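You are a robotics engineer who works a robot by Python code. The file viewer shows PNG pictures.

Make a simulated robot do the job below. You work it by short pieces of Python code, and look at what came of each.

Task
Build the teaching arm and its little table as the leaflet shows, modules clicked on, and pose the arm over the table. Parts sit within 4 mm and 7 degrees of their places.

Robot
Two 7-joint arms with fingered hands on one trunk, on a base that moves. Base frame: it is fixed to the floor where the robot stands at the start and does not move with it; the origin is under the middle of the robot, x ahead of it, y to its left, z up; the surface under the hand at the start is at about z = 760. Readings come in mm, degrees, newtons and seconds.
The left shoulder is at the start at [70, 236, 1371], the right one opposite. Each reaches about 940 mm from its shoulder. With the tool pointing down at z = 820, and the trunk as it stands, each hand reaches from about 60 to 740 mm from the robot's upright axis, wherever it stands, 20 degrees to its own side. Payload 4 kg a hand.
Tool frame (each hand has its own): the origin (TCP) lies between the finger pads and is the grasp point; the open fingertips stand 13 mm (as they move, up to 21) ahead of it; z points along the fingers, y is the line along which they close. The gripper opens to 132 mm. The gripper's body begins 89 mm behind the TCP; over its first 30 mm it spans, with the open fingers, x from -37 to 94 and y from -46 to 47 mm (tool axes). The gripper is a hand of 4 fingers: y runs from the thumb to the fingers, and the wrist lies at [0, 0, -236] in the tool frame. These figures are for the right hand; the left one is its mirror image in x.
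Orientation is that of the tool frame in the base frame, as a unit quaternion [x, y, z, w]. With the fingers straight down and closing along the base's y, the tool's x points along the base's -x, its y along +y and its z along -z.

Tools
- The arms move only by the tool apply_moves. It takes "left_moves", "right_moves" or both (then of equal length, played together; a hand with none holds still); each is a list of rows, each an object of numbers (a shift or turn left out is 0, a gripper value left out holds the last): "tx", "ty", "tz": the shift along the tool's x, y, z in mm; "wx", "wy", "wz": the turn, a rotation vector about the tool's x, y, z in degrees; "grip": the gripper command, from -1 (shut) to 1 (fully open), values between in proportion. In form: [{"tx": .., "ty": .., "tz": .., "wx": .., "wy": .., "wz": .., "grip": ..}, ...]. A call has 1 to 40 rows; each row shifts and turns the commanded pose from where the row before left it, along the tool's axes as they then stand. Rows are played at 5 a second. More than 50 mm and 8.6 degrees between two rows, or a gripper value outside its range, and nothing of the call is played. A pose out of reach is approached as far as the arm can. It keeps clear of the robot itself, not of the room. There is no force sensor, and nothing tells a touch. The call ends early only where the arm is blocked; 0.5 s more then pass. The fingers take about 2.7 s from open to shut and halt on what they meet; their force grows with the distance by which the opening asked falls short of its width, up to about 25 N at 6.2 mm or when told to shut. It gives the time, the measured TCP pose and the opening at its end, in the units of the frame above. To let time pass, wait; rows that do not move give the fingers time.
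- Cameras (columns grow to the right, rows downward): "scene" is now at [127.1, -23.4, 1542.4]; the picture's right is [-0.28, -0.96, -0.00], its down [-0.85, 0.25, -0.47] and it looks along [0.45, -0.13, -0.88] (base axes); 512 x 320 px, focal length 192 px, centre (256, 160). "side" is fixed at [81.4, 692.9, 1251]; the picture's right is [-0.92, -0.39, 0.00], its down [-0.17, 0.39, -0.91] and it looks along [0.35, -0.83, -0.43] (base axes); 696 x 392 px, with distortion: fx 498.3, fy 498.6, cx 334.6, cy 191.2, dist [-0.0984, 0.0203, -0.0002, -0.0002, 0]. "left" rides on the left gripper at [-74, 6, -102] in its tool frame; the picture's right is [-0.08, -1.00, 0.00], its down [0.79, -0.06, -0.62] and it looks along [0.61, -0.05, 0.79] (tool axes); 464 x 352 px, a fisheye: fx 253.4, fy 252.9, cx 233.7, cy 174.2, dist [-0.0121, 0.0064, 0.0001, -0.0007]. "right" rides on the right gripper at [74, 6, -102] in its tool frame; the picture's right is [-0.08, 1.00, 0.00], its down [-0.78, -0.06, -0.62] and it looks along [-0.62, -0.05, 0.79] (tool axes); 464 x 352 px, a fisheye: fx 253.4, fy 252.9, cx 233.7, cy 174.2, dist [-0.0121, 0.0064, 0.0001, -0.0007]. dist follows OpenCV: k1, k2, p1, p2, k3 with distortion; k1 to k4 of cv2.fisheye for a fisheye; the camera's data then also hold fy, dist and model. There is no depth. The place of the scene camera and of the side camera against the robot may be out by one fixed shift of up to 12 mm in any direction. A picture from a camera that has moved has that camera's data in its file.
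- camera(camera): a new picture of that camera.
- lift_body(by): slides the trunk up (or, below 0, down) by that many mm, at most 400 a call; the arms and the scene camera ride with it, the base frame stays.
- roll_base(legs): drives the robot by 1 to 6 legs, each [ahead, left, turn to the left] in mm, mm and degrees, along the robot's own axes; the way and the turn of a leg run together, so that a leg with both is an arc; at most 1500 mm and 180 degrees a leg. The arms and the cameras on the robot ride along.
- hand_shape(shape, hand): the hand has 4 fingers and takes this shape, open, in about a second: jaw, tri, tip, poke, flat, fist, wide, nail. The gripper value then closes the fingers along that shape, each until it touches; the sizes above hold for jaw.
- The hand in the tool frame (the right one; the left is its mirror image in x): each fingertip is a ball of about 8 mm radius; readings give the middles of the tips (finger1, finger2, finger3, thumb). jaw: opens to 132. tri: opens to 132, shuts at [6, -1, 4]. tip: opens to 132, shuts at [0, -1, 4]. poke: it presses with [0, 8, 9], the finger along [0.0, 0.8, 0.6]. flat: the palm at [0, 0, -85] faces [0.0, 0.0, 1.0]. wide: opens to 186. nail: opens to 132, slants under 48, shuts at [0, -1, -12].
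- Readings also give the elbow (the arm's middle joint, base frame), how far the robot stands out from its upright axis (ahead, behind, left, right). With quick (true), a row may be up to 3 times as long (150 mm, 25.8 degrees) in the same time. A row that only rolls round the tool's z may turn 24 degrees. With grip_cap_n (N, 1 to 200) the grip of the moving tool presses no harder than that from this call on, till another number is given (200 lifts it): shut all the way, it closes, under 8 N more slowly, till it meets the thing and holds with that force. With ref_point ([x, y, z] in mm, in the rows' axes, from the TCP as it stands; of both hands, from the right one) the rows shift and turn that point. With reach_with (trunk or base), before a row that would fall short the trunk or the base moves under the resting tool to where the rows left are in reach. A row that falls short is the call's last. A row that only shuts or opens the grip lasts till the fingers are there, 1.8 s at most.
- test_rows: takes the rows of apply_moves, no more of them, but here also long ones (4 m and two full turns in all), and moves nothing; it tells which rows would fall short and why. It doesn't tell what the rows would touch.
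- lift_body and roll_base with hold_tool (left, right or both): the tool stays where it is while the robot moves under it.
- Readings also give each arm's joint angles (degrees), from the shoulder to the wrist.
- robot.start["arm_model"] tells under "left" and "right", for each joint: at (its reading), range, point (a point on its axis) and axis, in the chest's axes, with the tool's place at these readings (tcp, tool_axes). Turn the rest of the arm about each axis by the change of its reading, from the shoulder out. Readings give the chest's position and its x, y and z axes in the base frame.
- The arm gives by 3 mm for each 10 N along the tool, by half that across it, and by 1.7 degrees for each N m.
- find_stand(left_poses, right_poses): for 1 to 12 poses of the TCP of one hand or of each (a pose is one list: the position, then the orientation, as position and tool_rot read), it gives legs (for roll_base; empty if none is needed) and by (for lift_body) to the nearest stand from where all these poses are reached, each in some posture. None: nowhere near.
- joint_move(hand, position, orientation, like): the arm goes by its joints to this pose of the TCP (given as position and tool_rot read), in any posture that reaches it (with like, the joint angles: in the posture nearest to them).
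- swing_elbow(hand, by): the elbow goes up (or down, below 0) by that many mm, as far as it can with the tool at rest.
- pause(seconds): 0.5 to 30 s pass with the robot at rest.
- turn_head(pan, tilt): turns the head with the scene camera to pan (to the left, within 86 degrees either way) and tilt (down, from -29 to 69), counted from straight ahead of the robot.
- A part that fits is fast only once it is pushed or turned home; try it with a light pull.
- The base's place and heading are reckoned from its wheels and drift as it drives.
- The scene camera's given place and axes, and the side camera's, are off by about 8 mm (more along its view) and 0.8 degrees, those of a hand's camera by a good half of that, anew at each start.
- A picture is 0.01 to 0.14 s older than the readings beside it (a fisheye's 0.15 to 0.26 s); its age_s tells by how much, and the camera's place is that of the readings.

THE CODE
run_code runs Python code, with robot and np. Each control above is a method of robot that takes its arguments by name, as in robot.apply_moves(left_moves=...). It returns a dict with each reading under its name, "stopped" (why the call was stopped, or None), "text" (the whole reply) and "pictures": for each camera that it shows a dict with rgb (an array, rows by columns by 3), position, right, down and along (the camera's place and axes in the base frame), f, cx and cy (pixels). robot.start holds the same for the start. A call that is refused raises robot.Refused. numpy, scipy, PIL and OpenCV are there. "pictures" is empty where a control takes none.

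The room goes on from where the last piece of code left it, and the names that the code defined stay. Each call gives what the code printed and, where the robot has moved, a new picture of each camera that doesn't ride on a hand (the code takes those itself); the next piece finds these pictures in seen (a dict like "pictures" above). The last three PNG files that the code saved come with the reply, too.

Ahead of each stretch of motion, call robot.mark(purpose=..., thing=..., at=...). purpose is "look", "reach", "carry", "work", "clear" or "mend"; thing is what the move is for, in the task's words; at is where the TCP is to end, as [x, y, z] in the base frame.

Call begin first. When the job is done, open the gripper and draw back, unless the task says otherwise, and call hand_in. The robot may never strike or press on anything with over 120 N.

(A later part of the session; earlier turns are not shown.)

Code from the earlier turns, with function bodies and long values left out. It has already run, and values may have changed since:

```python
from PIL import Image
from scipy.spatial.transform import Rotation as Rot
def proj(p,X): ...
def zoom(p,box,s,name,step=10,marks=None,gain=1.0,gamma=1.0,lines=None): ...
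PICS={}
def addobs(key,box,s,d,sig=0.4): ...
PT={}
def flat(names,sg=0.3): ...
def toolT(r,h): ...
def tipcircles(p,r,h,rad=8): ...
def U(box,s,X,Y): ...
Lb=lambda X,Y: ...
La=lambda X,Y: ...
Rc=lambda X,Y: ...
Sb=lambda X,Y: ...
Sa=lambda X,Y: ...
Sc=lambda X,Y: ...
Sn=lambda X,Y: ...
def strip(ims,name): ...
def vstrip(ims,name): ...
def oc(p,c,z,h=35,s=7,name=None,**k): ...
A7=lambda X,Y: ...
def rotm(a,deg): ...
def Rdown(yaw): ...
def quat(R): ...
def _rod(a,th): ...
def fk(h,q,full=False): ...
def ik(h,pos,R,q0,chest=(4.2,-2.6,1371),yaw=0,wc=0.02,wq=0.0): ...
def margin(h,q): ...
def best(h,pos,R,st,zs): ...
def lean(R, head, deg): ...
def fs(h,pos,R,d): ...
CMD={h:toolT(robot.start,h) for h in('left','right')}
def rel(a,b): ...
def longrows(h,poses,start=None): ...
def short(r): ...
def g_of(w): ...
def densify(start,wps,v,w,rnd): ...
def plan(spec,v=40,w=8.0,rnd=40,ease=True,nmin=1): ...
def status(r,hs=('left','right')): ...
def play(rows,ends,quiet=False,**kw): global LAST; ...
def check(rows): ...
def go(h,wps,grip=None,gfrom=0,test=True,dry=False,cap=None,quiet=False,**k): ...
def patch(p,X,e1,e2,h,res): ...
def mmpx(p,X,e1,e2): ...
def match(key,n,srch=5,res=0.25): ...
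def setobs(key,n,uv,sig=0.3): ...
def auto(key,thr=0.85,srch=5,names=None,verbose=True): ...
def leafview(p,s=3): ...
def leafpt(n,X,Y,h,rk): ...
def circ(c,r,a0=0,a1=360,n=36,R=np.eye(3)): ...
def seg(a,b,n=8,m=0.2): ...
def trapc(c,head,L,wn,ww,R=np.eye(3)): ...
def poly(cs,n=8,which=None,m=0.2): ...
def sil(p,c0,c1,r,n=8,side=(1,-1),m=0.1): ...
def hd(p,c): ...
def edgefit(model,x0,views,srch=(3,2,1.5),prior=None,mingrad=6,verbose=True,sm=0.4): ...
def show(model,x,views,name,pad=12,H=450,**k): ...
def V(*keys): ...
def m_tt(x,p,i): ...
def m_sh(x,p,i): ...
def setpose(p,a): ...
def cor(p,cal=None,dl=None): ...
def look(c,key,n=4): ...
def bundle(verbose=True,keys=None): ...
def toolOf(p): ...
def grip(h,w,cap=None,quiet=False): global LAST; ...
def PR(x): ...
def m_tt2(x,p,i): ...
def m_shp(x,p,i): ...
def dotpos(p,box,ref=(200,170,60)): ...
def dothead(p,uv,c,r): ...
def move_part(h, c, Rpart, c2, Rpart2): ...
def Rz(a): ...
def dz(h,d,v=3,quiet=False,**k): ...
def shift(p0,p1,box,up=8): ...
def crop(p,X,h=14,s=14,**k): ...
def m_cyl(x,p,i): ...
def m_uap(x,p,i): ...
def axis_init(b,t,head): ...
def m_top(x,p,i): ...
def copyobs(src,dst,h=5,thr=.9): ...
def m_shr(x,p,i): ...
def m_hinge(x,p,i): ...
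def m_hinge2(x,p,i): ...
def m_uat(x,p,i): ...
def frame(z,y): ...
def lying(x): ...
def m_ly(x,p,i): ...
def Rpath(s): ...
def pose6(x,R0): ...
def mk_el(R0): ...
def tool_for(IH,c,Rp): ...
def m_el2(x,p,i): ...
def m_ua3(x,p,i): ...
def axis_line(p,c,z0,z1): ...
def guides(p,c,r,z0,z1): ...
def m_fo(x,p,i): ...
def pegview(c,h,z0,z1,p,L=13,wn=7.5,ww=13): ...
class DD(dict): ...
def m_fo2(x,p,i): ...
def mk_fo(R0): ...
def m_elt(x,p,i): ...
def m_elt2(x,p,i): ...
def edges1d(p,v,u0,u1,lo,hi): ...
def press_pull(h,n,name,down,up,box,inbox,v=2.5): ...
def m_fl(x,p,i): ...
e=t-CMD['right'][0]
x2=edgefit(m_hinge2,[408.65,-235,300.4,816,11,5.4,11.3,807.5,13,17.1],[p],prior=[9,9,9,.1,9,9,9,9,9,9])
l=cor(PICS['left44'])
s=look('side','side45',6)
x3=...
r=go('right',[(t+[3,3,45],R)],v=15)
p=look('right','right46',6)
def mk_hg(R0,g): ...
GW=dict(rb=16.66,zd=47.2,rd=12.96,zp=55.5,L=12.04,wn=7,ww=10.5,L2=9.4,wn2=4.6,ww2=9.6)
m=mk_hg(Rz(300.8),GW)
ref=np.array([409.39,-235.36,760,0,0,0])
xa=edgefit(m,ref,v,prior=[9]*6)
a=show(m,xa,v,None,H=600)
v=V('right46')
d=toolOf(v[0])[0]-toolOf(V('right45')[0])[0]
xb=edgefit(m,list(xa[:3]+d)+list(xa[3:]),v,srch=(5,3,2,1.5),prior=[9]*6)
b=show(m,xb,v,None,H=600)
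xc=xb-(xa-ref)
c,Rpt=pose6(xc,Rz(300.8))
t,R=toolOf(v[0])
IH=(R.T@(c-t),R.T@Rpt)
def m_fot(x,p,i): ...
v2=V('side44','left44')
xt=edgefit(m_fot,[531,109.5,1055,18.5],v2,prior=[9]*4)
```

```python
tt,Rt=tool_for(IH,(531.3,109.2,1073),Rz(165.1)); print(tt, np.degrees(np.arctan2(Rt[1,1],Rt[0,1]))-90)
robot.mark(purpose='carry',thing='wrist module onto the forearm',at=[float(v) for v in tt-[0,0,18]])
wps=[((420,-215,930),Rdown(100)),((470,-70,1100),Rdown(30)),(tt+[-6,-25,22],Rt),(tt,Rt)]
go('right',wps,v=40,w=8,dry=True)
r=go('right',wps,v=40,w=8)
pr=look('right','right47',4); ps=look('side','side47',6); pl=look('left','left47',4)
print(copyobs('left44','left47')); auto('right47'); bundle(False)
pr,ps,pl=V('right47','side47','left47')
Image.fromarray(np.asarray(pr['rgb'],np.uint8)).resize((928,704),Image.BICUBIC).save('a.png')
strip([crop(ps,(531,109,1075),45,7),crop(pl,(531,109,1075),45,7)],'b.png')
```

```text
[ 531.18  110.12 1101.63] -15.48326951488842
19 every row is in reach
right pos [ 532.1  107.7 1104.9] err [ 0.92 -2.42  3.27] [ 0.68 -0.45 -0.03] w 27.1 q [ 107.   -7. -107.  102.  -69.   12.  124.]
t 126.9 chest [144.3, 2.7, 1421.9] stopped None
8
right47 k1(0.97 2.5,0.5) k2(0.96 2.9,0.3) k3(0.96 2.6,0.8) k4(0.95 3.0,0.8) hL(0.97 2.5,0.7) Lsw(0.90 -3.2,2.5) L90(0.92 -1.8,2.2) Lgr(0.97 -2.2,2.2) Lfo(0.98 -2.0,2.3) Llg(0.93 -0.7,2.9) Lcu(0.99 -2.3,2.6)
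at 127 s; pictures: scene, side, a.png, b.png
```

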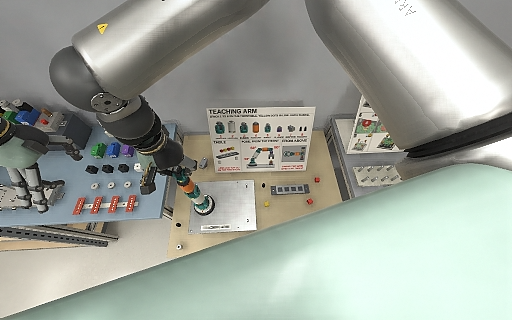

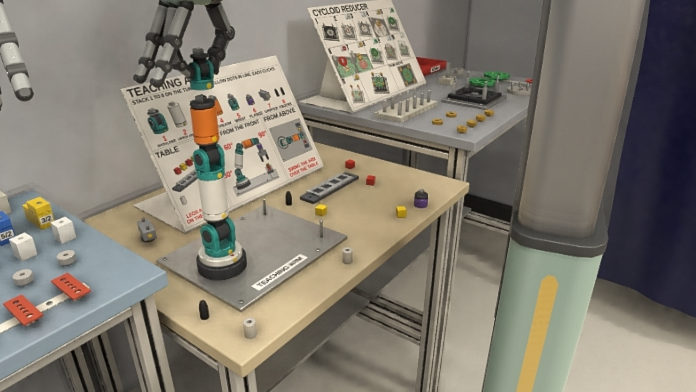

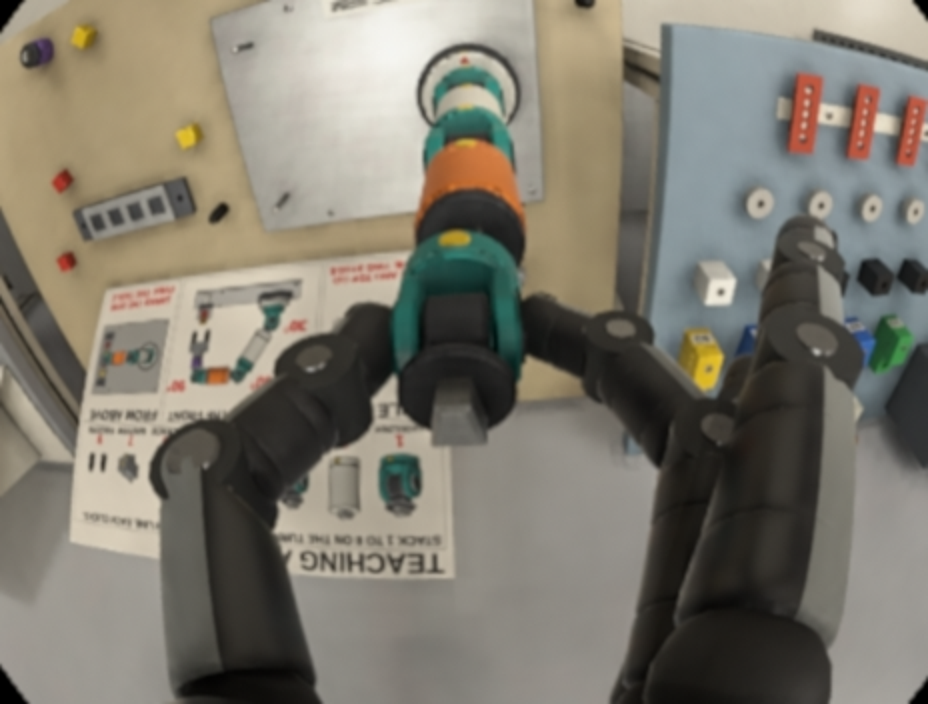

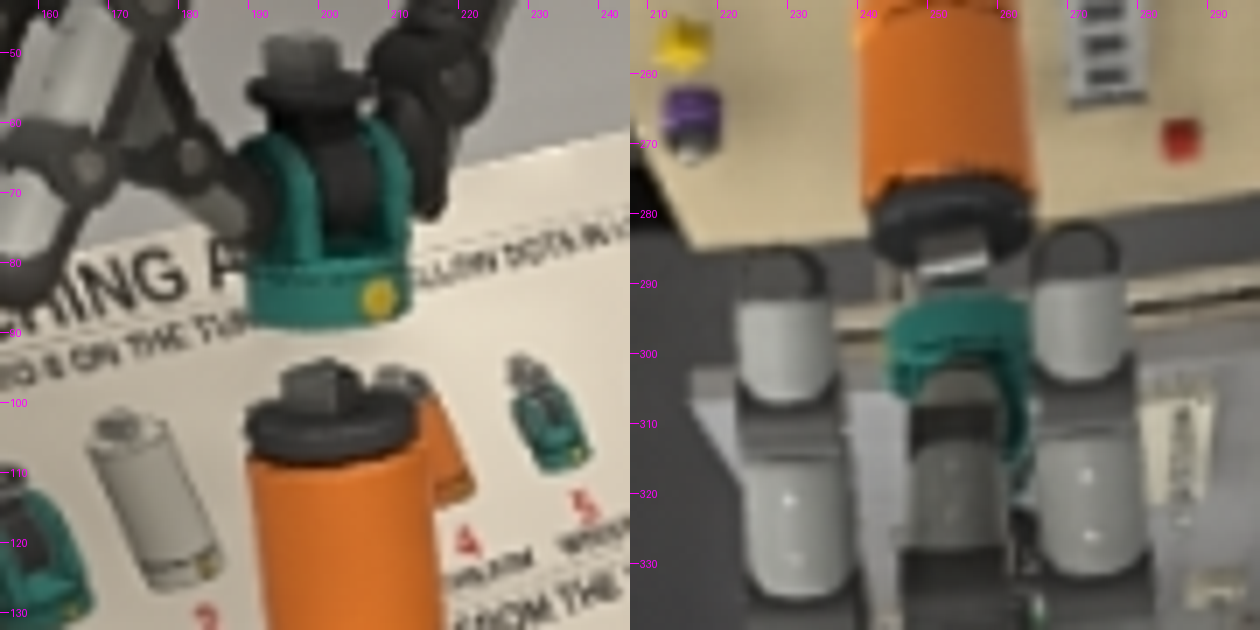

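```python
pr,ps,pl=V('right47','side47','left47')
t,R=toolOf(pr); c=t+R@IH[0]; Rp=R@IH[1]; print('tool',t,'part',c, np.degrees(Rot.from_matrix(Rp@Rz(165.1).T).as_rotvec()))
mW=mk_hg(Rz(165.1),GW)
x0=np.r_[c,np.degrees(Rot.from_matrix(Rp@Rz(165.1).T).as_rotvec())]
xa=edgefit(mW,x0,[pr],prior=[3,3,3,3,3,3])
xb=edgefit(mW,x0,[pr,ps,pl],prior=[3,3,3,3,3,3])
xc=edgefit(mW,x0,[ps,pl],prior=[3,3,3,.3,.3,.1])
show(mW,xb,[pr,ps,pl],'a.png')
xf0=np.array([531.8,108.5,1055,19.3])
try: print(xfot)
except Exception as e: print(e)
xf1=edgefit(m_fot,xf0,[ps,pl]); xf2=edgefit(m_fot,xf1,[pr,ps,pl])
show(m_fot,xf2,[pr,ps,pl],'b.png')
```

```text
tool [ 530.95  108.12 1104.74] part [ 531.21  107.52 1076.1 ] [ 0.63 -0.3  -0.1 ]
[ 531.2   107.8  1077.11    0.02   -1.63   -0.19] med res px 0.11 n 46
[ 531.27  107.61 1075.84    1.01    1.06   -0.36] med res px 0.25 n 97
[ 530.1   107.04 1076.06    0.63   -0.28   -0.1 ] med res px 0.20 n 37
name 'xfot' is not defined
[ 531.37  108.92 1054.87   18.59] med res px 0.21 n 74
[ 531.59  109.87 1054.91   18.06] med res px 0.26 n 100
at 127 s; pictures: a.png, b.png
```

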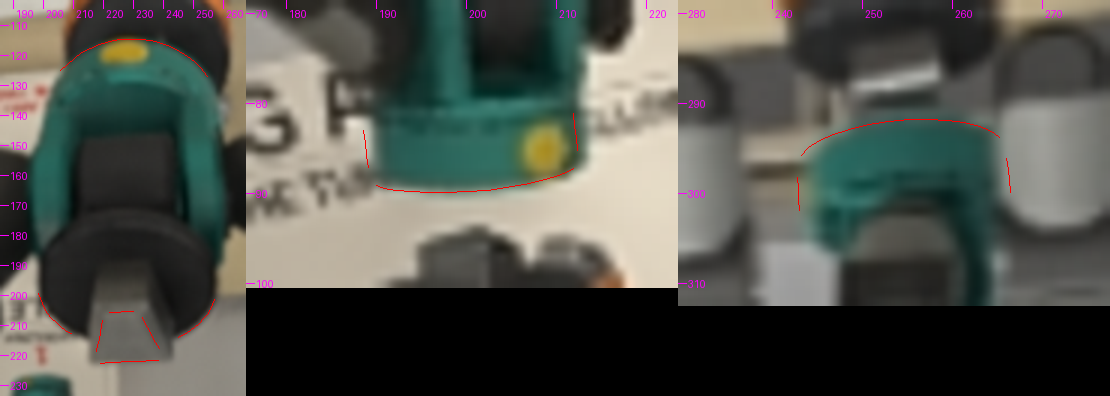

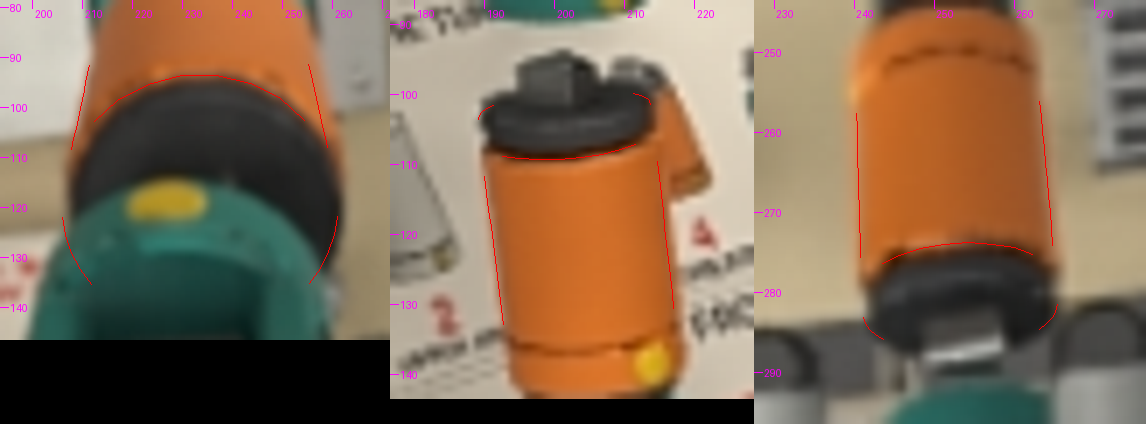

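```python
def m_fot2(x,p,i):
    cx,cy,z,r,rd=x; a=hd(p,(cx,cy,0))
    o=sil(p,(cx,cy,z-45),(cx,cy,z-9),r,10)
    if p['name']=='right': return o+[circ((cx,cy,z-1),rd,a+65,a+95,6),circ((cx,cy,z-1),rd,a-95,a-65,6),circ((cx,cy,z-6),rd,a-50,a+50,8)]
    return o+[circ((cx,cy,z-.7),rd,a+90,a+125,5),circ((cx,cy,z-.7),rd,a-125,a-90,5)]
def lat(p,c):
    d=np.array(c[:2])-p['position'][:2]; d/=np.linalg.norm(d); return np.array([-d[1],d[0]])
def m_base(x,p,i):
    cx,cy,z,r=x; a=hd(p,(cx,cy,0))
    if p['name']=='right': return [circ((cx,cy,z+.6),r,a-55,a+55,18)]
    return [circ((cx,cy,z+.4),r,a-70,a+70,14)]+sil(p,(cx,cy,z+1.5),(cx,cy,z+8),r,5)
for p in (pr,ps,pl):
    xf=edgefit(m_fot2,[531.5,109.3,1055,18.6,17.6],[p],prior=[2,2,.1,1,1],srch=(2,1.5,1))
    xw=edgefit(m_base,[530.8,107.6,1076.1,16.66],[p],prior=[2,2,1,.5],srch=(2,1.5,1))
    l=lat(p,xf); print(p['name'],'lat',l,'target-part',l@(xf[:2]-xw[:2]), xf[:2]-xw[:2])
    globals()['im_'+p['name']]=zoom(p,tuple(np.r_[proj(p,(531,109,1065))[0]-(45 if p is pr else 22),proj(p,(531,109,1065))[0]+(45 if p is pr else 22)]),6 if p is pr else 12,None,lines=[proj(p,a) for a,b in m_fot2(xf,p,0)+m_base(xw,p,0)])
strip([im_right,im_side,im_left],'a.png')
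```

```text
[ 531.41  110.06 1055.     18.08   17.54] med res px 0.25 n 25
[ 531.41  107.64 1076.14   16.65] med res px 0.19 n 18
right lat [0.34 0.94] target-part 2.2693647517534554 [0.01 2.42]
[ 531.39  108.96 1055.     18.73   18.02] med res px 0.09 n 27
[ 530.02  106.98 1076.19   16.73] med res px 0.11 n 24
side lat [0.79 0.62] target-part 2.3032353461197794 [1.37 1.98]
[ 531.3   108.73 1055.     18.29   17.62] med res px 0.20 n 30
[ 532.09  107.75 1075.43   14.68] med res px 0.10 n 20
left lat [ 0.95 -0.32] target-part -1.0596131496193069 [-0.79  0.98]
at 127 s; pictures: a.png
```

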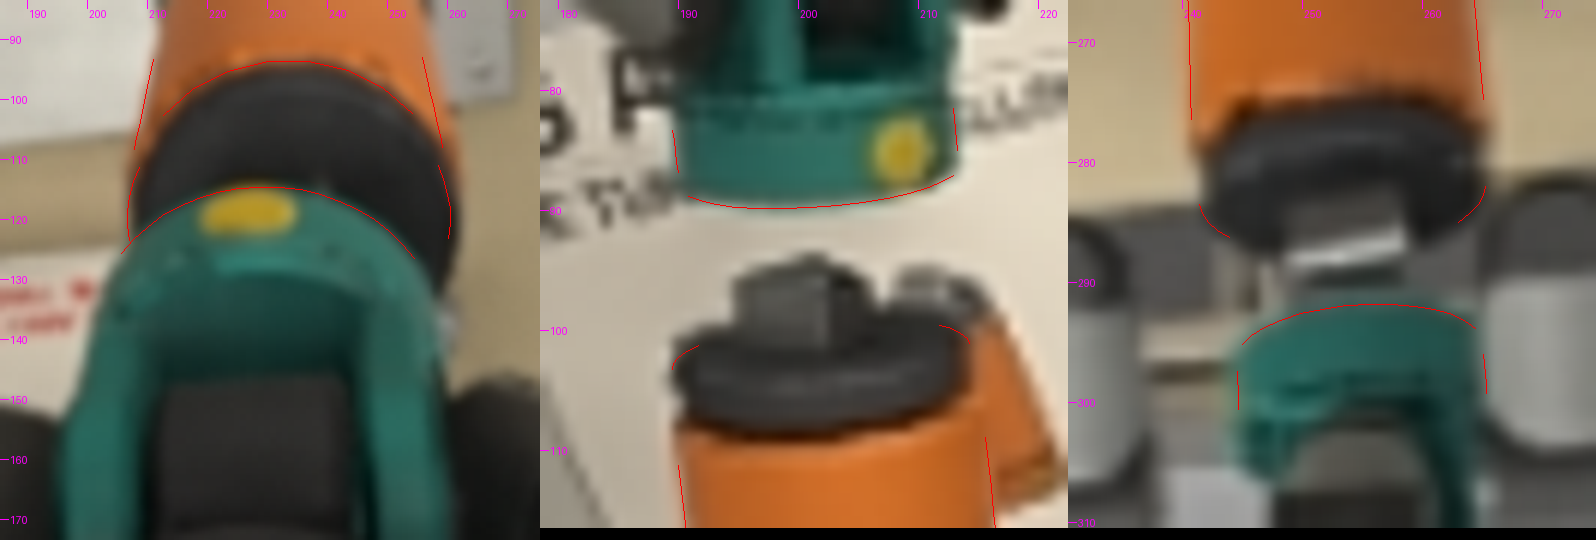

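```python
c_now=np.array([530.4,107.3,1076.1]); Rp_now=Rot.from_rotvec(np.radians([0.6,-0.3,-0.15])).as_matrix()@Rz(165.1)
w=move_part('right',c_now,Rp_now,c_now+[1.2,2.0,-10.2],Rz(165.1))
r=go('right',[w],v=5,ease=False,test=False)
pr=look('right','right48',4); ps=look('side','side48',6); pl=look('left','left48',4)
print(copyobs('left44','left48')); auto('right48'); bundle(False)
pr,ps,pl=V('right48','side48','left48')
def cmp3(views,mT,xT,prT,mP,xP,prP,zc,name='a.png'):
    ims=[]
    for p in views:
        xf=edgefit(mT,xT,[p],prior=prT,srch=(2,1.5,1))
        xw=edgefit(mP,xP,[p],prior=prP,srch=(2,1.5,1))
        l=lat(p,xf); print('  ',p['name'],'lat',l,'target-part %.2f'%(l@(xf[:2]-xw[:2])), xf[:2]-xw[:2])
        near=np.linalg.norm(p['position']-np.array([xT[0],xT[1],zc]))<220
        u=proj(p,(xT[0],xT[1],zc))[0]; hh=45 if near else 22
        ims.append(zoom(p,tuple(np.r_[u-hh,u+hh]),6 if near else 12,None,lines=[proj(p,a) for a,b in mT(xf,p,0)+mP(xw,p,0)]))
    strip(ims,name)
cmp3((pr,ps,pl),m_fot2,[531.5,109.3,1055,18.6,17.6],[2,2,.1,1,1],m_base,[531.5,109.3,1066,16.66],[2,2,1,.3],1060)
```

```text
right pos [ 532.8  109.4 1094.8] err [ 0.29 -2.99  3.41] [ 0.54 -0.3  -0.19] w 27.1 q [ 106.   -8. -108.  100.  -69.   12.  123.]
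t 128.7 chest [144.5, 2.7, 1423.0] stopped None
8
right48 k1(0.97 0.4,0.8) k2(0.97 1.2,0.9) k3(0.96 0.7,1.1) k4(0.95 0.9,1.0) hL(0.96 0.9,0.8) Lsw(0.90 -1.5,0.6) L90(0.91 -1.6,0.4) Lgr(0.97 -1.5,0.6) Lfo(0.99 -1.5,0.4) Lcu(0.98 -1.4,0.4)
[ 532.55  110.04 1055.     18.22   18.69] med res px 0.21 n 30
[ 532.62  108.21 1066.07   16.67] med res px 0.11 n 17
   right lat [0.37 0.93] target-part 1.67 [-0.08  1.83]
[ 531.43  108.97 1055.     18.73   17.91] med res px 0.10 n 27
[ 530.79  108.75 1066.05   16.66] med res px 0.10 n 22
   side lat [0.79 0.62] target-part 0.64 [0.64 0.22]
[ 531.26  108.79 1055.     18.21   17.54] med res px 0.20 n 29
[ 531.71  109.31 1065.93   16.63] med res px 0.26 n 20
   left lat [ 0.95 -0.32] target-part -0.25 [-0.44 -0.52]
at 129 s; pictures: scene, side, a.png
```

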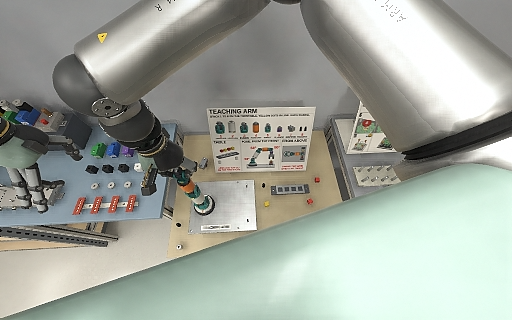

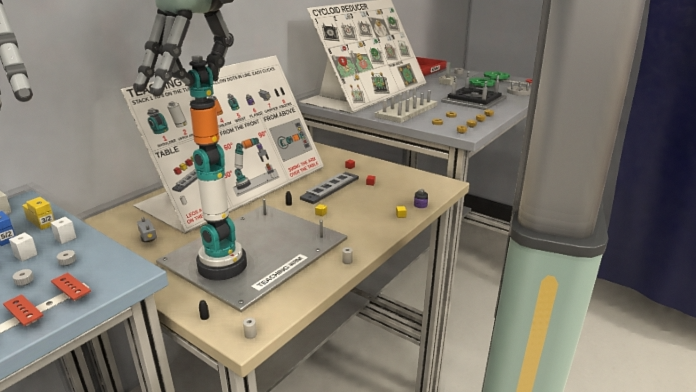

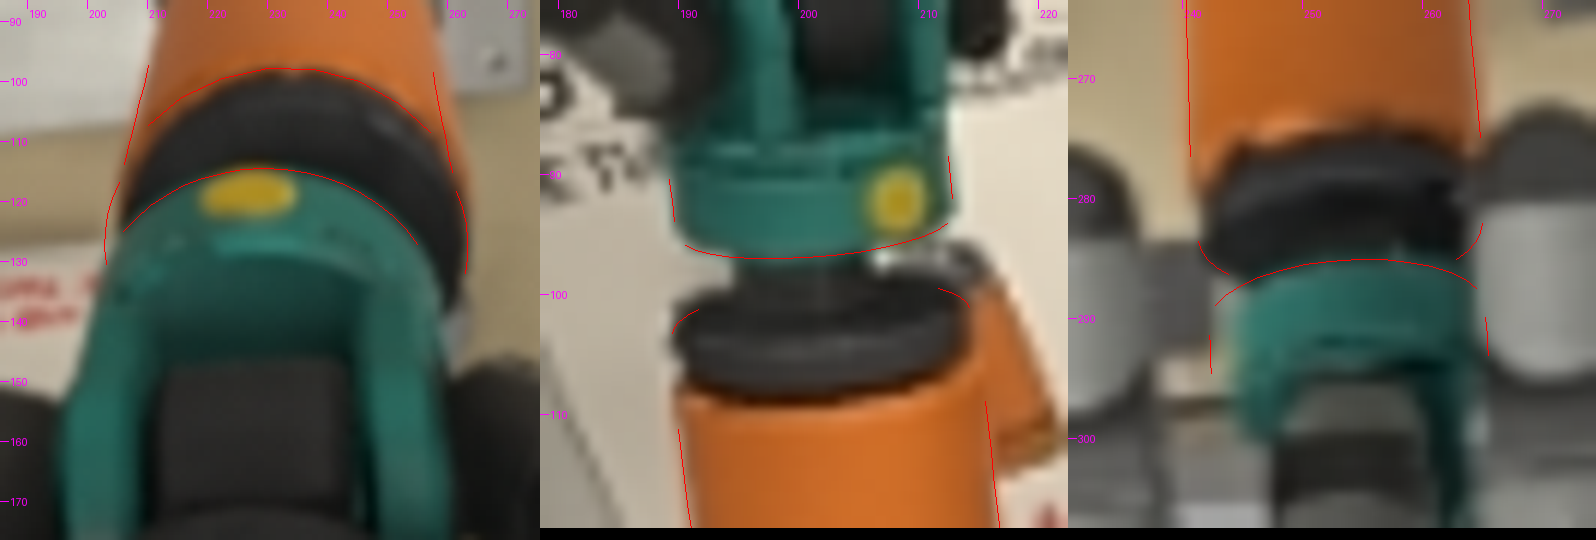

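```python
def m_fot3(x,p,i):
    cx,cy,z,r,rd=x; a=hd(p,(cx,cy,0))
    return sil(p,(cx,cy,z-30),(cx,cy,z-9),r,10)+[circ((cx,cy,z-6),rd,a-60,a+60,20)]
ims=[]
for k in ('right47','right48'):
    p=V(k)[0]; t,R=toolOf(p); c=t+R@IH[0]; Rp=R@IH[1]
    xf=edgefit(m_fot3,[c[0],c[1]+1.5,1055,18.4,17.6],[p],prior=[3,3,.1,1,.3],srch=(2.5,1.5,1))
    x0=np.r_[c,np.degrees(Rot.from_matrix(Rp@Rz(165.1).T).as_rotvec())]
    xa=edgefit(mW,x0,[p],prior=[3,3,.3,1,1,1])
    print(k,'IH part',c,x0[3:],'diff',xf[:2]-xa[:2],lat(p,xf)@(xf[:2]-xa[:2]), 'vs IH',lat(p,xf)@(xf[:2]-c[:2]))
    ims.append(zoom(p,(190,70,280,230),6,None,lines=[proj(p,a) for a,b in m_fot3(xf,p,0)+mW(xa,p,0)],gamma=.7))
strip(ims,'a.png')
```

```text
[ 531.91  110.75 1055.     18.88   17.58] med res px 0.15 n 38
[ 531.38  107.77 1076.08    0.91    0.54   -0.07] med res px 0.22 n 49
right47 IH part [ 531.25  107.57 1076.13] [ 0.63 -0.3  -0.09] diff [0.53 2.98] 2.985321142543643 vs IH 3.2157822981743935
[ 531.63  110.66 1055.     18.11   17.64] med res px 0.30 n 31
[ 532.74  108.12 1065.89   -0.37   -0.11   -0.09] med res px 0.20 n 52
right48 IH part [ 532.53  107.97 1065.81] [-0.12 -0.03 -0.1 ] diff [-1.1   2.53] 1.9454406332755476 vs IH 2.163249196987155
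at 129 s; pictures: a.png
```

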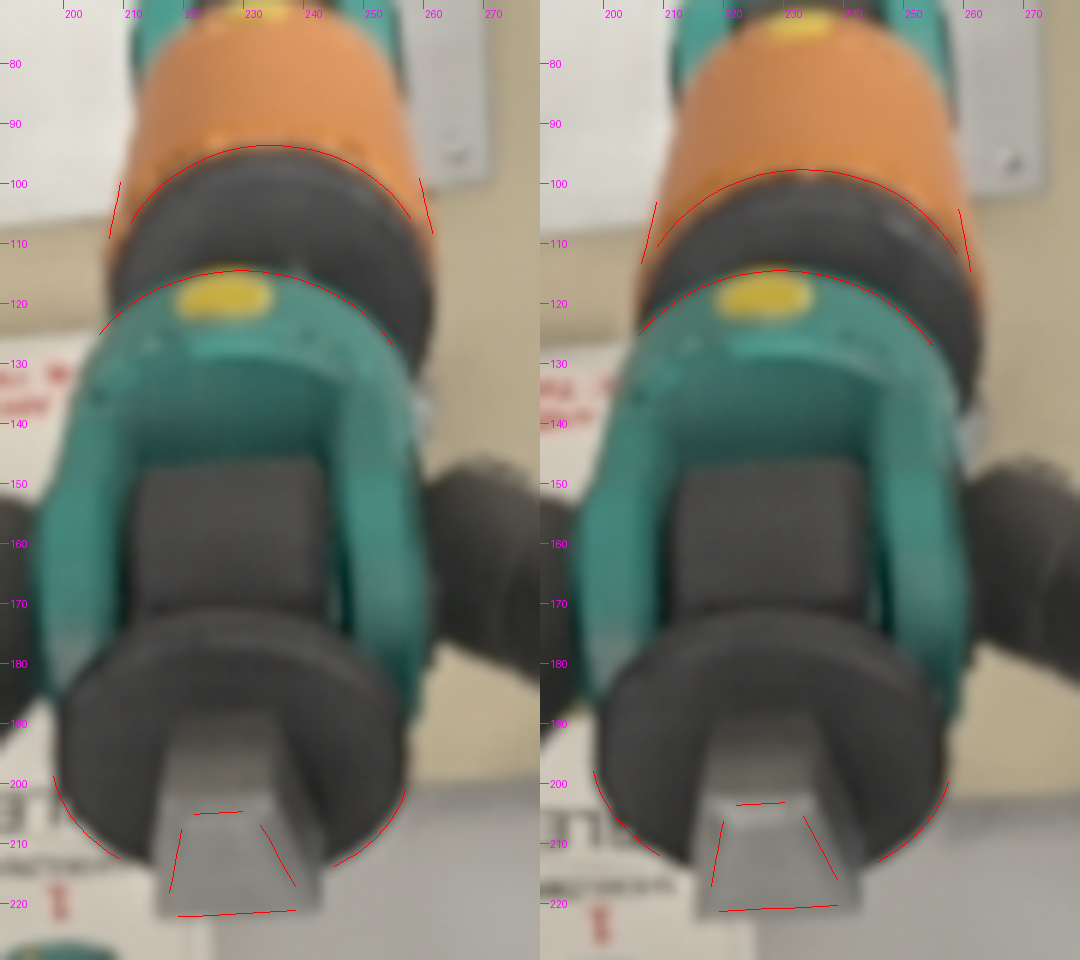

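```python
t,R=CMD['right']; r=go('right',[(t+[-0.8,2.2,-0.7],R)],v=5,ease=False,test=False)
pr=look('right','right49',4); ps=look('side','side49',6); pl=look('left','left49',4)
copyobs('left44','left49'); auto('right49',verbose=False); bundle(False)
pr,ps,pl=V('right49','side49','left49')
p=pr; t,R=toolOf(p); c=t+R@IH[0]; Rp=R@IH[1]
xf=edgefit(m_fot3,[c[0],c[1]+.5,1055,18.4,17.6],[p],prior=[3,3,.1,1,.3],srch=(2.5,1.5,1))
x0=np.r_[c,np.degrees(Rot.from_matrix(Rp@Rz(165.1).T).as_rotvec())]
xa=edgefit(mW,x0,[p],prior=[3,3,.3,1,1,1])
print('IH part',c,x0[3:],'diff',xf[:2]-xa[:2],lat(p,xf)@(xf[:2]-xa[:2]))
zoom(p,(190,70,280,230),6,'b.png',lines=[proj(p,a) for a,b in m_fot3(xf,p,0)+mW(xa,p,0)],gamma=.7)
cmp3((ps,pl),m_fot2,[531.5,109.3,1055,18.6,17.6],[2,2,.1,1,1],m_base,[531.5,109.3,1065,16.66],[2,2,1,.3],1060)
```

```text
right pos [ 532.3  111.5 1095. ] err [ 0.59 -3.09  4.31] [ 0.41 -0.4  -0.3 ] w 27.1 q [ 106.   -9. -108.  100.  -69.   12.  124.]
t 129.2 chest [144.3, 2.7, 1423.0] stopped None
[ 531.33  111.71 1055.     18.13   17.64] med res px 0.27 n 33
[ 532.29  110.13 1066.59   -0.68   -0.48   -0.09] med res px 0.14 n 49
IH part [ 532.32  109.97 1066.05] [-0.15 -0.09 -0.11] diff [-0.96  1.59] 1.0995363404717382
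[ 531.39  109.   1055.     18.77   17.93] med res px 0.12 n 27
[ 531.41  109.06 1065.17   16.68] med res px 0.10 n 21
   side lat [0.79 0.62] target-part -0.06 [-0.02 -0.07]
[ 531.33  109.1  1055.     18.13   17.53] med res px 0.18 n 29
[ 531.72  109.02 1065.07   16.64] med res px 0.27 n 21
   left lat [ 0.95 -0.32] target-part -0.39 [-0.39  0.08]
at 129 s; pictures: scene, side, b.png, a.png
```

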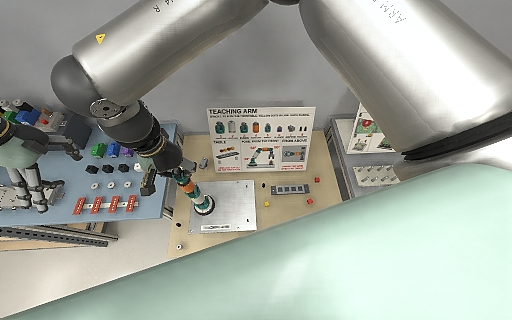

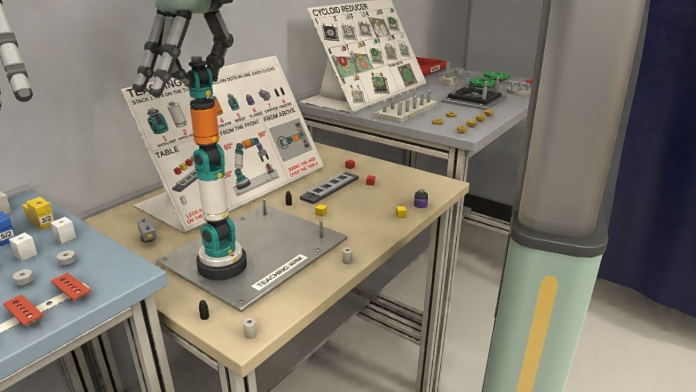

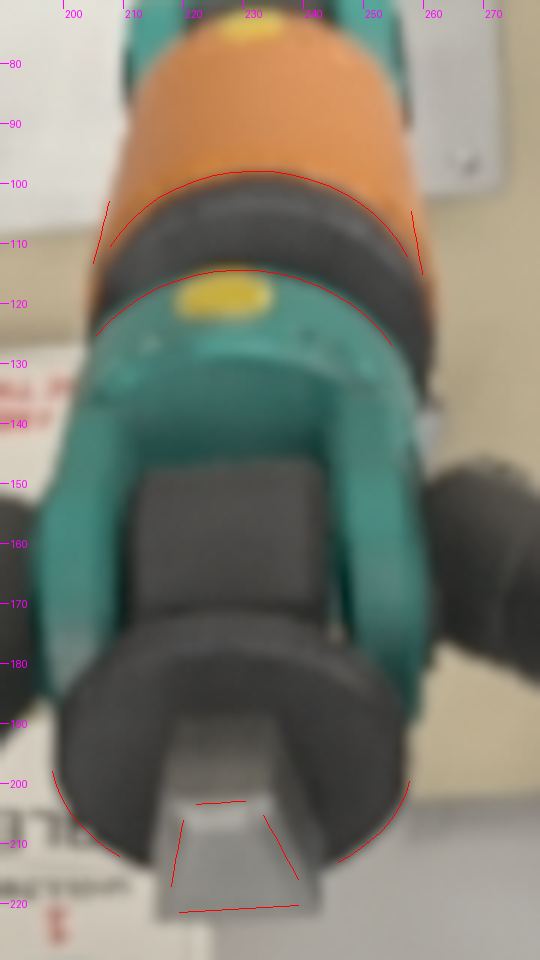

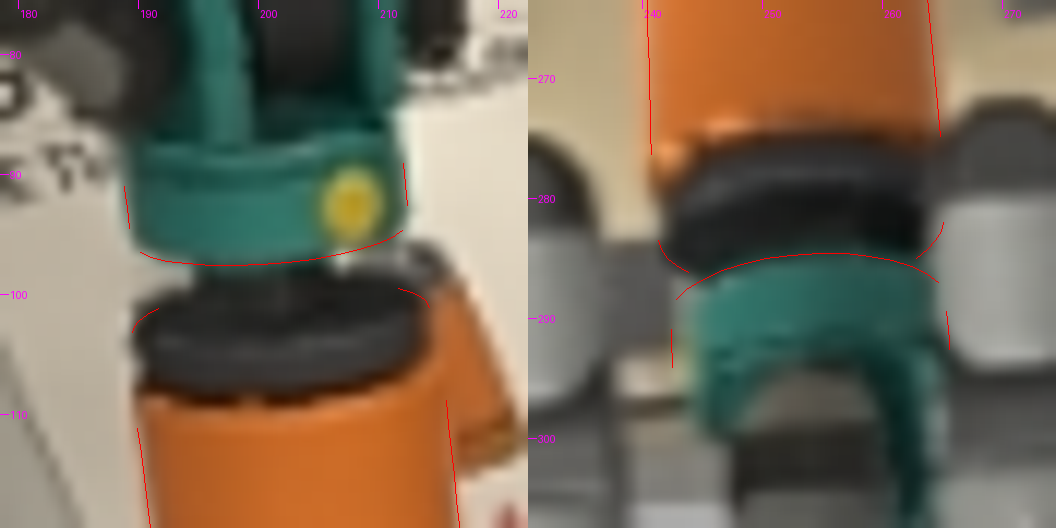

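```python
t,R=CMD['right']; s0=look('side','side49b',6); p0=look('right','right49b',3)
r=go('right',[(t+[-0.8,1.0,-1],R),(t+[-0.8,1.0,-8.0],R)],v=2.5,rnd=0.3,ease=False,test=False)
pr=look('right','right50',4); ps=look('side','side50',6); pl=look('left','left50',4)
print('part',shift(s0,ps,(190,78,212,92)),'in hand',shift(p0,pr,(200,130,258,215)),'forearm',shift(s0,ps,(186,112,222,145)))
strip([zoom(pr,(190,70,280,230),4,None,gamma=.7),crop(ps,(531,109,1070),30,10),crop(pl,(531,109,1060),30,10)],'a.png')
```

```text
right pos [ 531.4  111.2 1092.7] err [ 0.49 -4.39 10.01] [ 0.52 -0.41 -0.3 ] w 28.8 q [ 106.   -9. -108.   99.  -69.   11.  124.]
t 130.2 chest [144.4, 2.6, 1422.6] stopped None
part (array([0.12, 0.12]), 0.966) in hand (array([-0.5 ,  1.75]), 0.981) forearm (array([0., 0.]), 0.993)
at 130 s; pictures: scene, side, a.png
```

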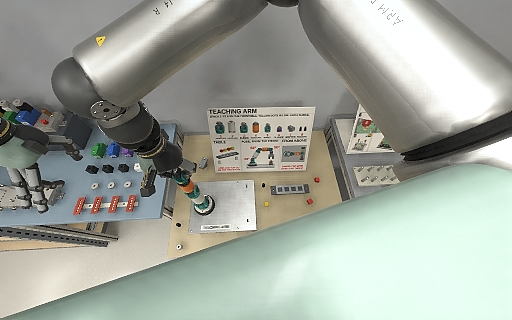

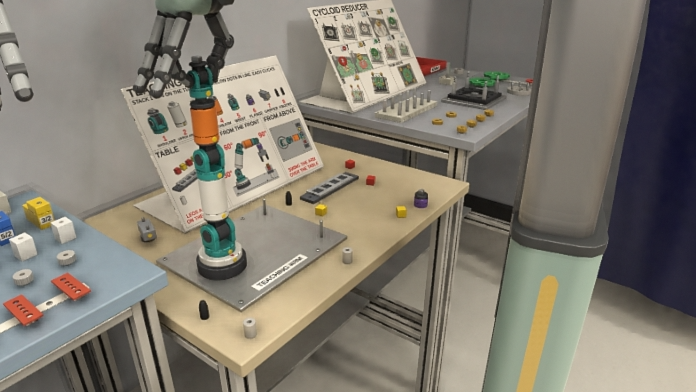

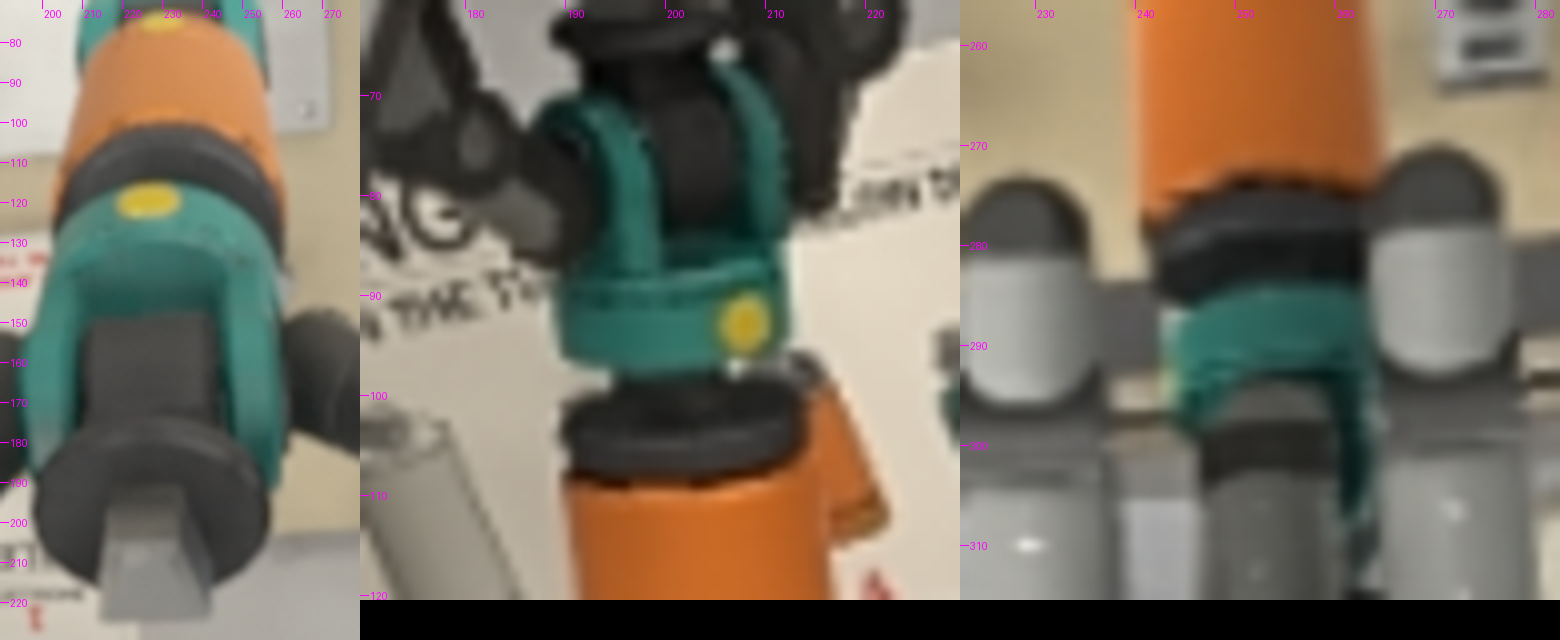

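```python
t,R=CMD['right']
robot.mark(purpose='mend',thing='wrist module stands on the peg tip: lift and re-centre',at=[float(t[0]),float(t[1]),float(t[2]+9)])
r=dz('right',9,v=4)
pr=look('right','right51',6); ps=look('side','side51',8); pl=look('left','left51',8)
copyobs('left44','left51'); auto('right51',verbose=False); bundle(False)
pr,ps,pl=V('right51','side51','left51')
p=pr; t,R=toolOf(p); c=t+R@IH[0]; Rp=R@IH[1]
xf=edgefit(m_fot3,[c[0],c[1]+.5,1055,18.4,17.6],[p],prior=[3,3,.1,1,.3],srch=(2.5,1.5,1))
x0=np.r_[c+[0,0,1],np.degrees(Rot.from_matrix(Rp@Rz(165.1).T).as_rotvec())]
xa=edgefit(mW,x0,[p],prior=[3,3,1,2,2,2])
print('IH part',c,x0[3:],'diff',xf[:2]-xa[:2],lat(p,xf)@(xf[:2]-xa[:2]))
zoom(p,(190,70,280,230),6,'b.png',lines=[proj(p,a) for a,b in m_fot3(xf,p,0)+mW(xa,p,0)],gamma=.7)
cmp3((ps,pl),m_fot2,[531.5,109.3,1055,18.6,17.6],[2,2,.1,1,1],m_base,[531.5,109.3,1068,16.66],[2,2,2,.3],1060)
```

```text
right pos [ 531.   111.4 1093.9] err [ 0.09 -4.19  2.21] [ 0.41 -0.4  -0.19] w 28.8 q [ 106.   -9. -107.  100.  -69.   12.  124.]
t 131.1 chest [145.0, 3.8, 1421.9] stopped None
[ 530.97  111.53 1055.     18.63   17.56] med res px 0.18 n 38
[ 531.31  110.54 1066.27   -1.74   -0.61   -0.05] med res px 0.08 n 46
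IH part [ 531.15  110.86 1065.08] [-0.12 -0.1  -0.09] diff [-0.34  0.99] 0.77549790540961
[ 531.42  108.86 1055.     18.75   18.  ] med res px 0.08 n 28
[ 530.28  109.17 1065.32   16.7 ] med res px 0.17 n 21
   side lat [0.79 0.62] target-part 0.70 [ 1.14 -0.31]
[ 531.05  109.35 1055.     17.89   17.7 ] med res px 0.10 n 26
[ 530.71  109.48 1064.73   16.66] med res px 0.27 n 19
   left lat [ 0.95 -0.32] target-part 0.36 [ 0.34 -0.13]
at 131 s; pictures: scene, side, b.png, a.png
```

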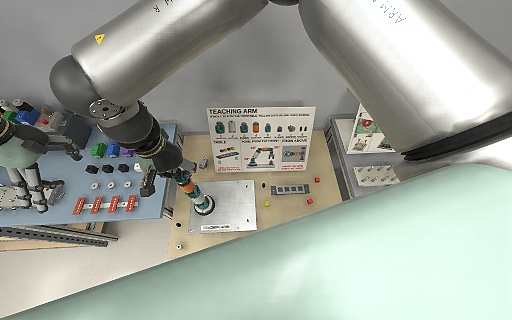

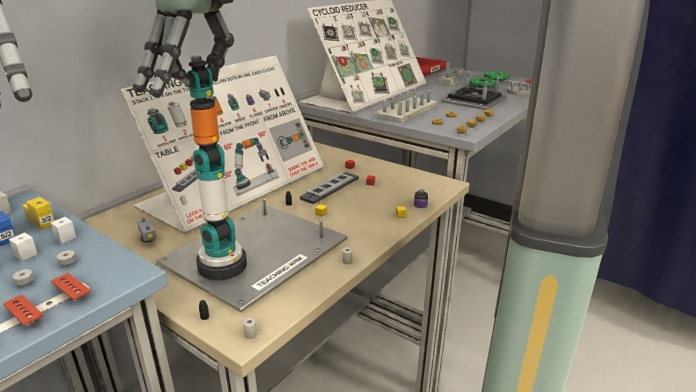

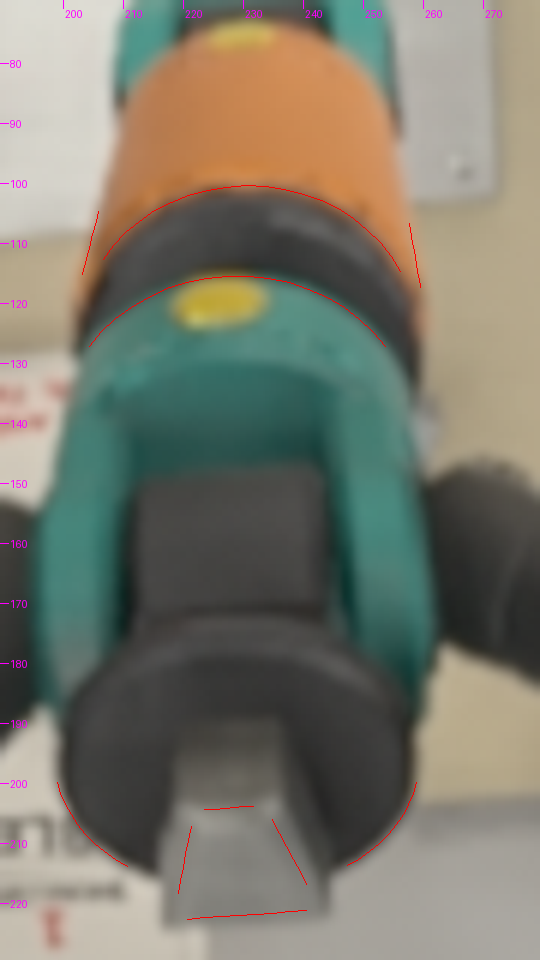

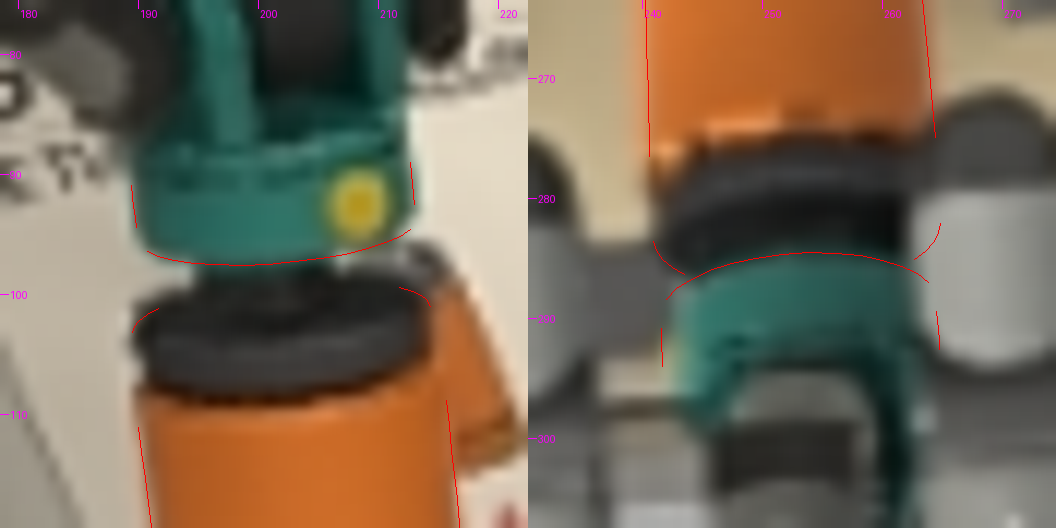

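```python
ims=[]
for k in ('side47','left47','side44','left44'):
    p=V(k)[0]
    L=[proj(p,np.array(trapc((531.4,108.9,z),165.1,14.5,8,12.5)+[trapc((531.4,108.9,z),165.1,14.5,8,12.5)[0]])) for z in (1055,1063.5)]
    u=proj(p,(531.4,108.9,1060))[0]
    ims.append(strip([zoom(p,(u[0]-16,u[1]-12,u[0]+16,u[1]+12),18,None,gamma=.6,lines=L),zoom(p,(u[0]-16,u[1]-12,u[0]+16,u[1]+12),18,None,gamma=.6)],None))
vstrip(ims[:2],'a.png'); vstrip(ims[2:],'b.png')
print([k for k in PICS if k.startswith('right')][-14:])
```

```text
['right29', 'right30', 'right31', 'right32', 'right33', 'right44', 'right45', 'right46', 'right47', 'right48', 'right49', 'right49b', 'right50', 'right51']
at 131 s; pictures: a.png, b.png
```

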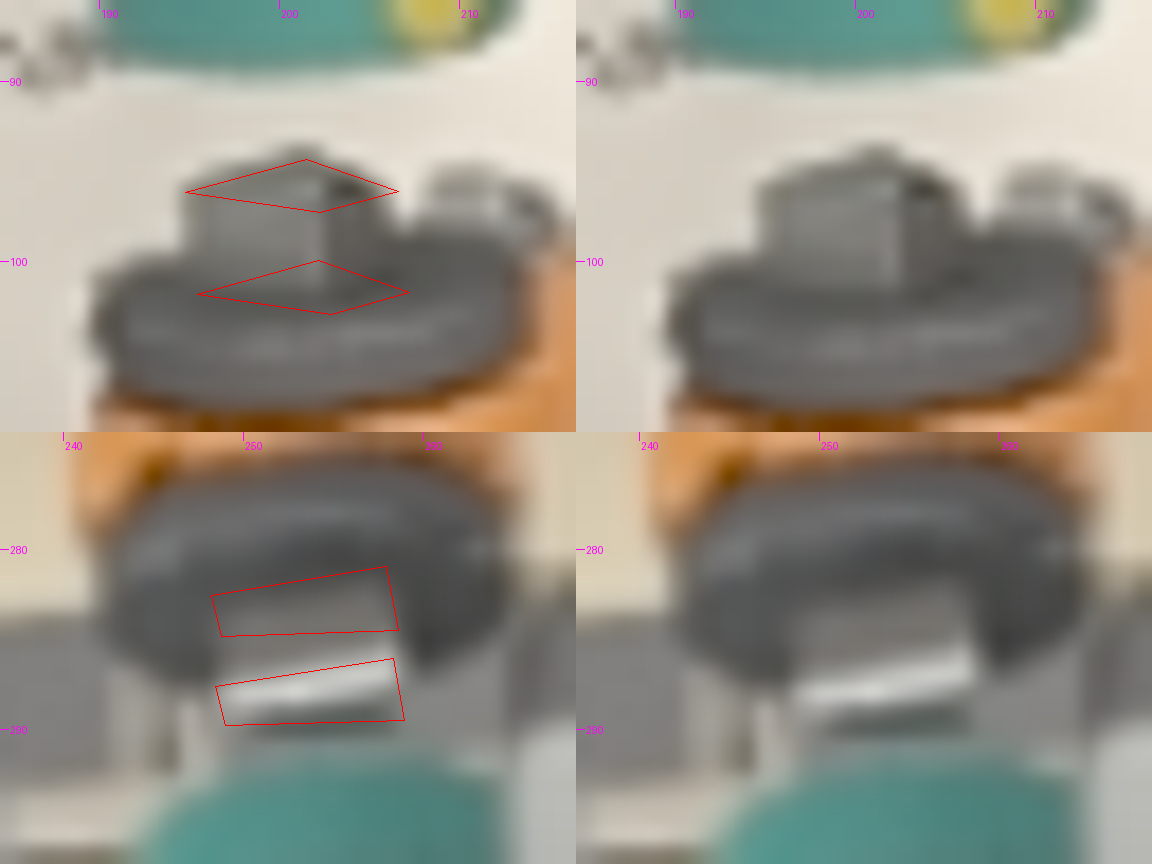

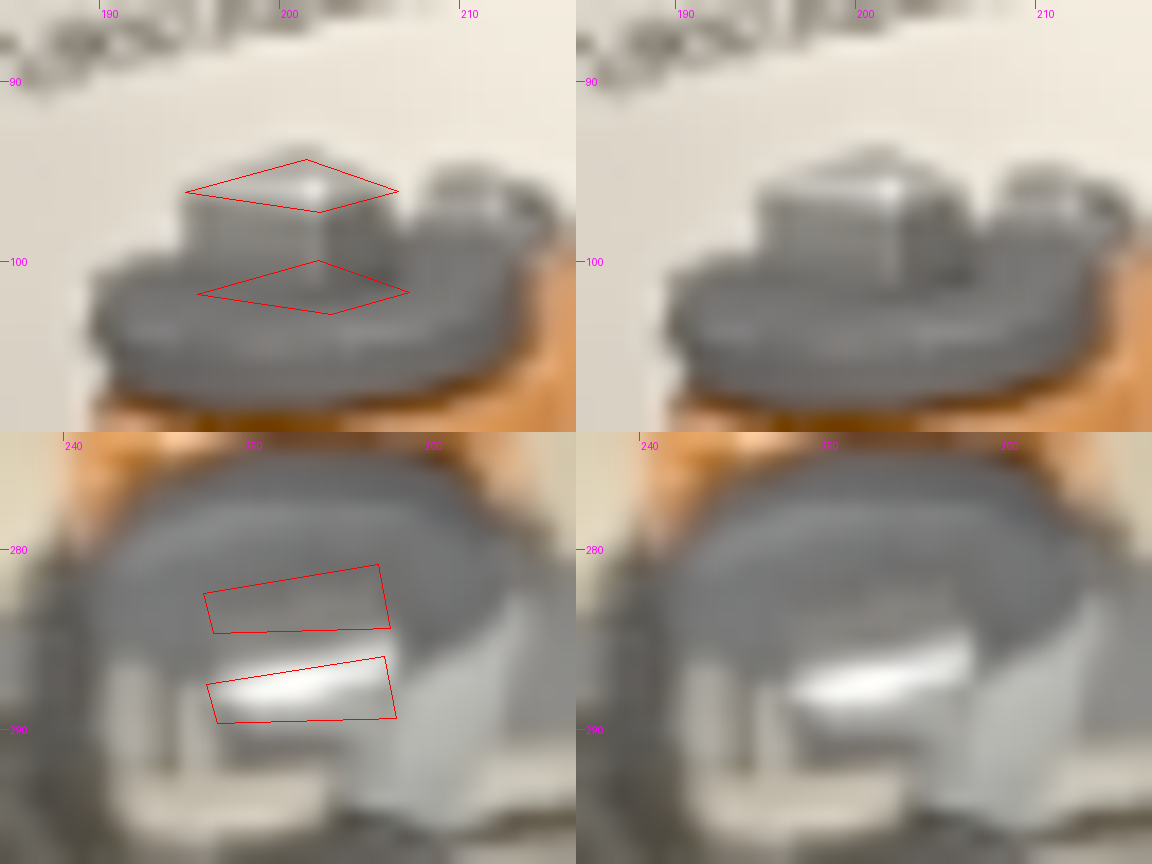

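```python
Rp_now=Rot.from_rotvec(np.radians([-1.5,-0.4,-0.1])).as_matrix()@Rz(165.1)
t,R=CMD['right']; c_now=t+R@IH[0]
w=move_part('right',c_now,Rp_now,c_now+[0.0,0.0,3.2],Rz(165.1))
r=go('right',[w],v=4,ease=False,test=False)
def meas_w(n,zb):
    global pr,ps,pl,xa,xf
    pr=look('right','right%d'%n,6); ps=look('side','side%d'%n,8); pl=look('left','left%d'%n,8)
    copyobs('left44','left%d'%n); auto('right%d'%n,verbose=False); bundle(False)
    pr,ps,pl=V('right%d'%n,'side%d'%n,'left%d'%n)
    p=pr; t,R=toolOf(p); c=t+R@IH[0]; Rp=R@IH[1]
    xf=edgefit(m_fot3,[c[0],c[1]+.5,1055,18.4,17.6],[p],prior=[3,3,.1,1,.3],srch=(2.5,1.5,1))
    x0=np.r_[c,np.degrees(Rot.from_matrix(Rp@Rz(165.1).T).as_rotvec())]
    xa=edgefit(mW,x0,[p],prior=[3,3,1,2,2,2])
    print('IH part',c,x0[3:],'diff',xf[:2]-xa[:2],lat(p,xf)@(xf[:2]-xa[:2]))
    zoom(p,(190,70,280,230),5,'b.png',lines=[proj(p,a) for a,b in m_fot3(xf,p,0)+mW(xa,p,0)],gamma=.7)
    cmp3((ps,pl),m_fot2,[531.5,109.3,1055,18.6,17.6],[2,2,.1,1,1],m_base,[531.5,109.3,zb,16.66],[2,2,2,.3],1060)
meas_w(52,1068.5)
```

```text
right pos [ 530.7  112.2 1098.1] err [-0.41 -2.64  3.19] [ 0.34 -0.41 -0.41] w 28.8 q [ 106.   -7. -107.  101.  -68.   11.  123.]
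t 131.8 chest [145.3, 3.1, 1423.2] stopped None
[ 531.97  110.52 1055.     18.36   17.6 ] med res px 0.11 n 33
[ 530.93  109.88 1071.52   -1.2    -0.3    -0.14] med res px 0.13 n 45
IH part [ 531.02  110.29 1070.33] [ 1.01  0.24 -0.1 ] diff [1.05 0.64] 0.9765677104802482
[ 531.42  108.91 1055.     18.76   18.02] med res px 0.10 n 28
[ 531.33  107.56 1069.55   16.65] med res px 0.12 n 23
   side lat [0.79 0.62] target-part 0.89 [0.08 1.35]
[ 531.18  108.48 1055.     18.19   17.73] med res px 0.16 n 28
[ 529.83  109.47 1068.26   16.65] med res px 0.14 n 16
   left lat [ 0.95 -0.32] target-part 1.60 [ 1.35 -0.99]
at 132 s; pictures: scene, side, b.png, a.png
```

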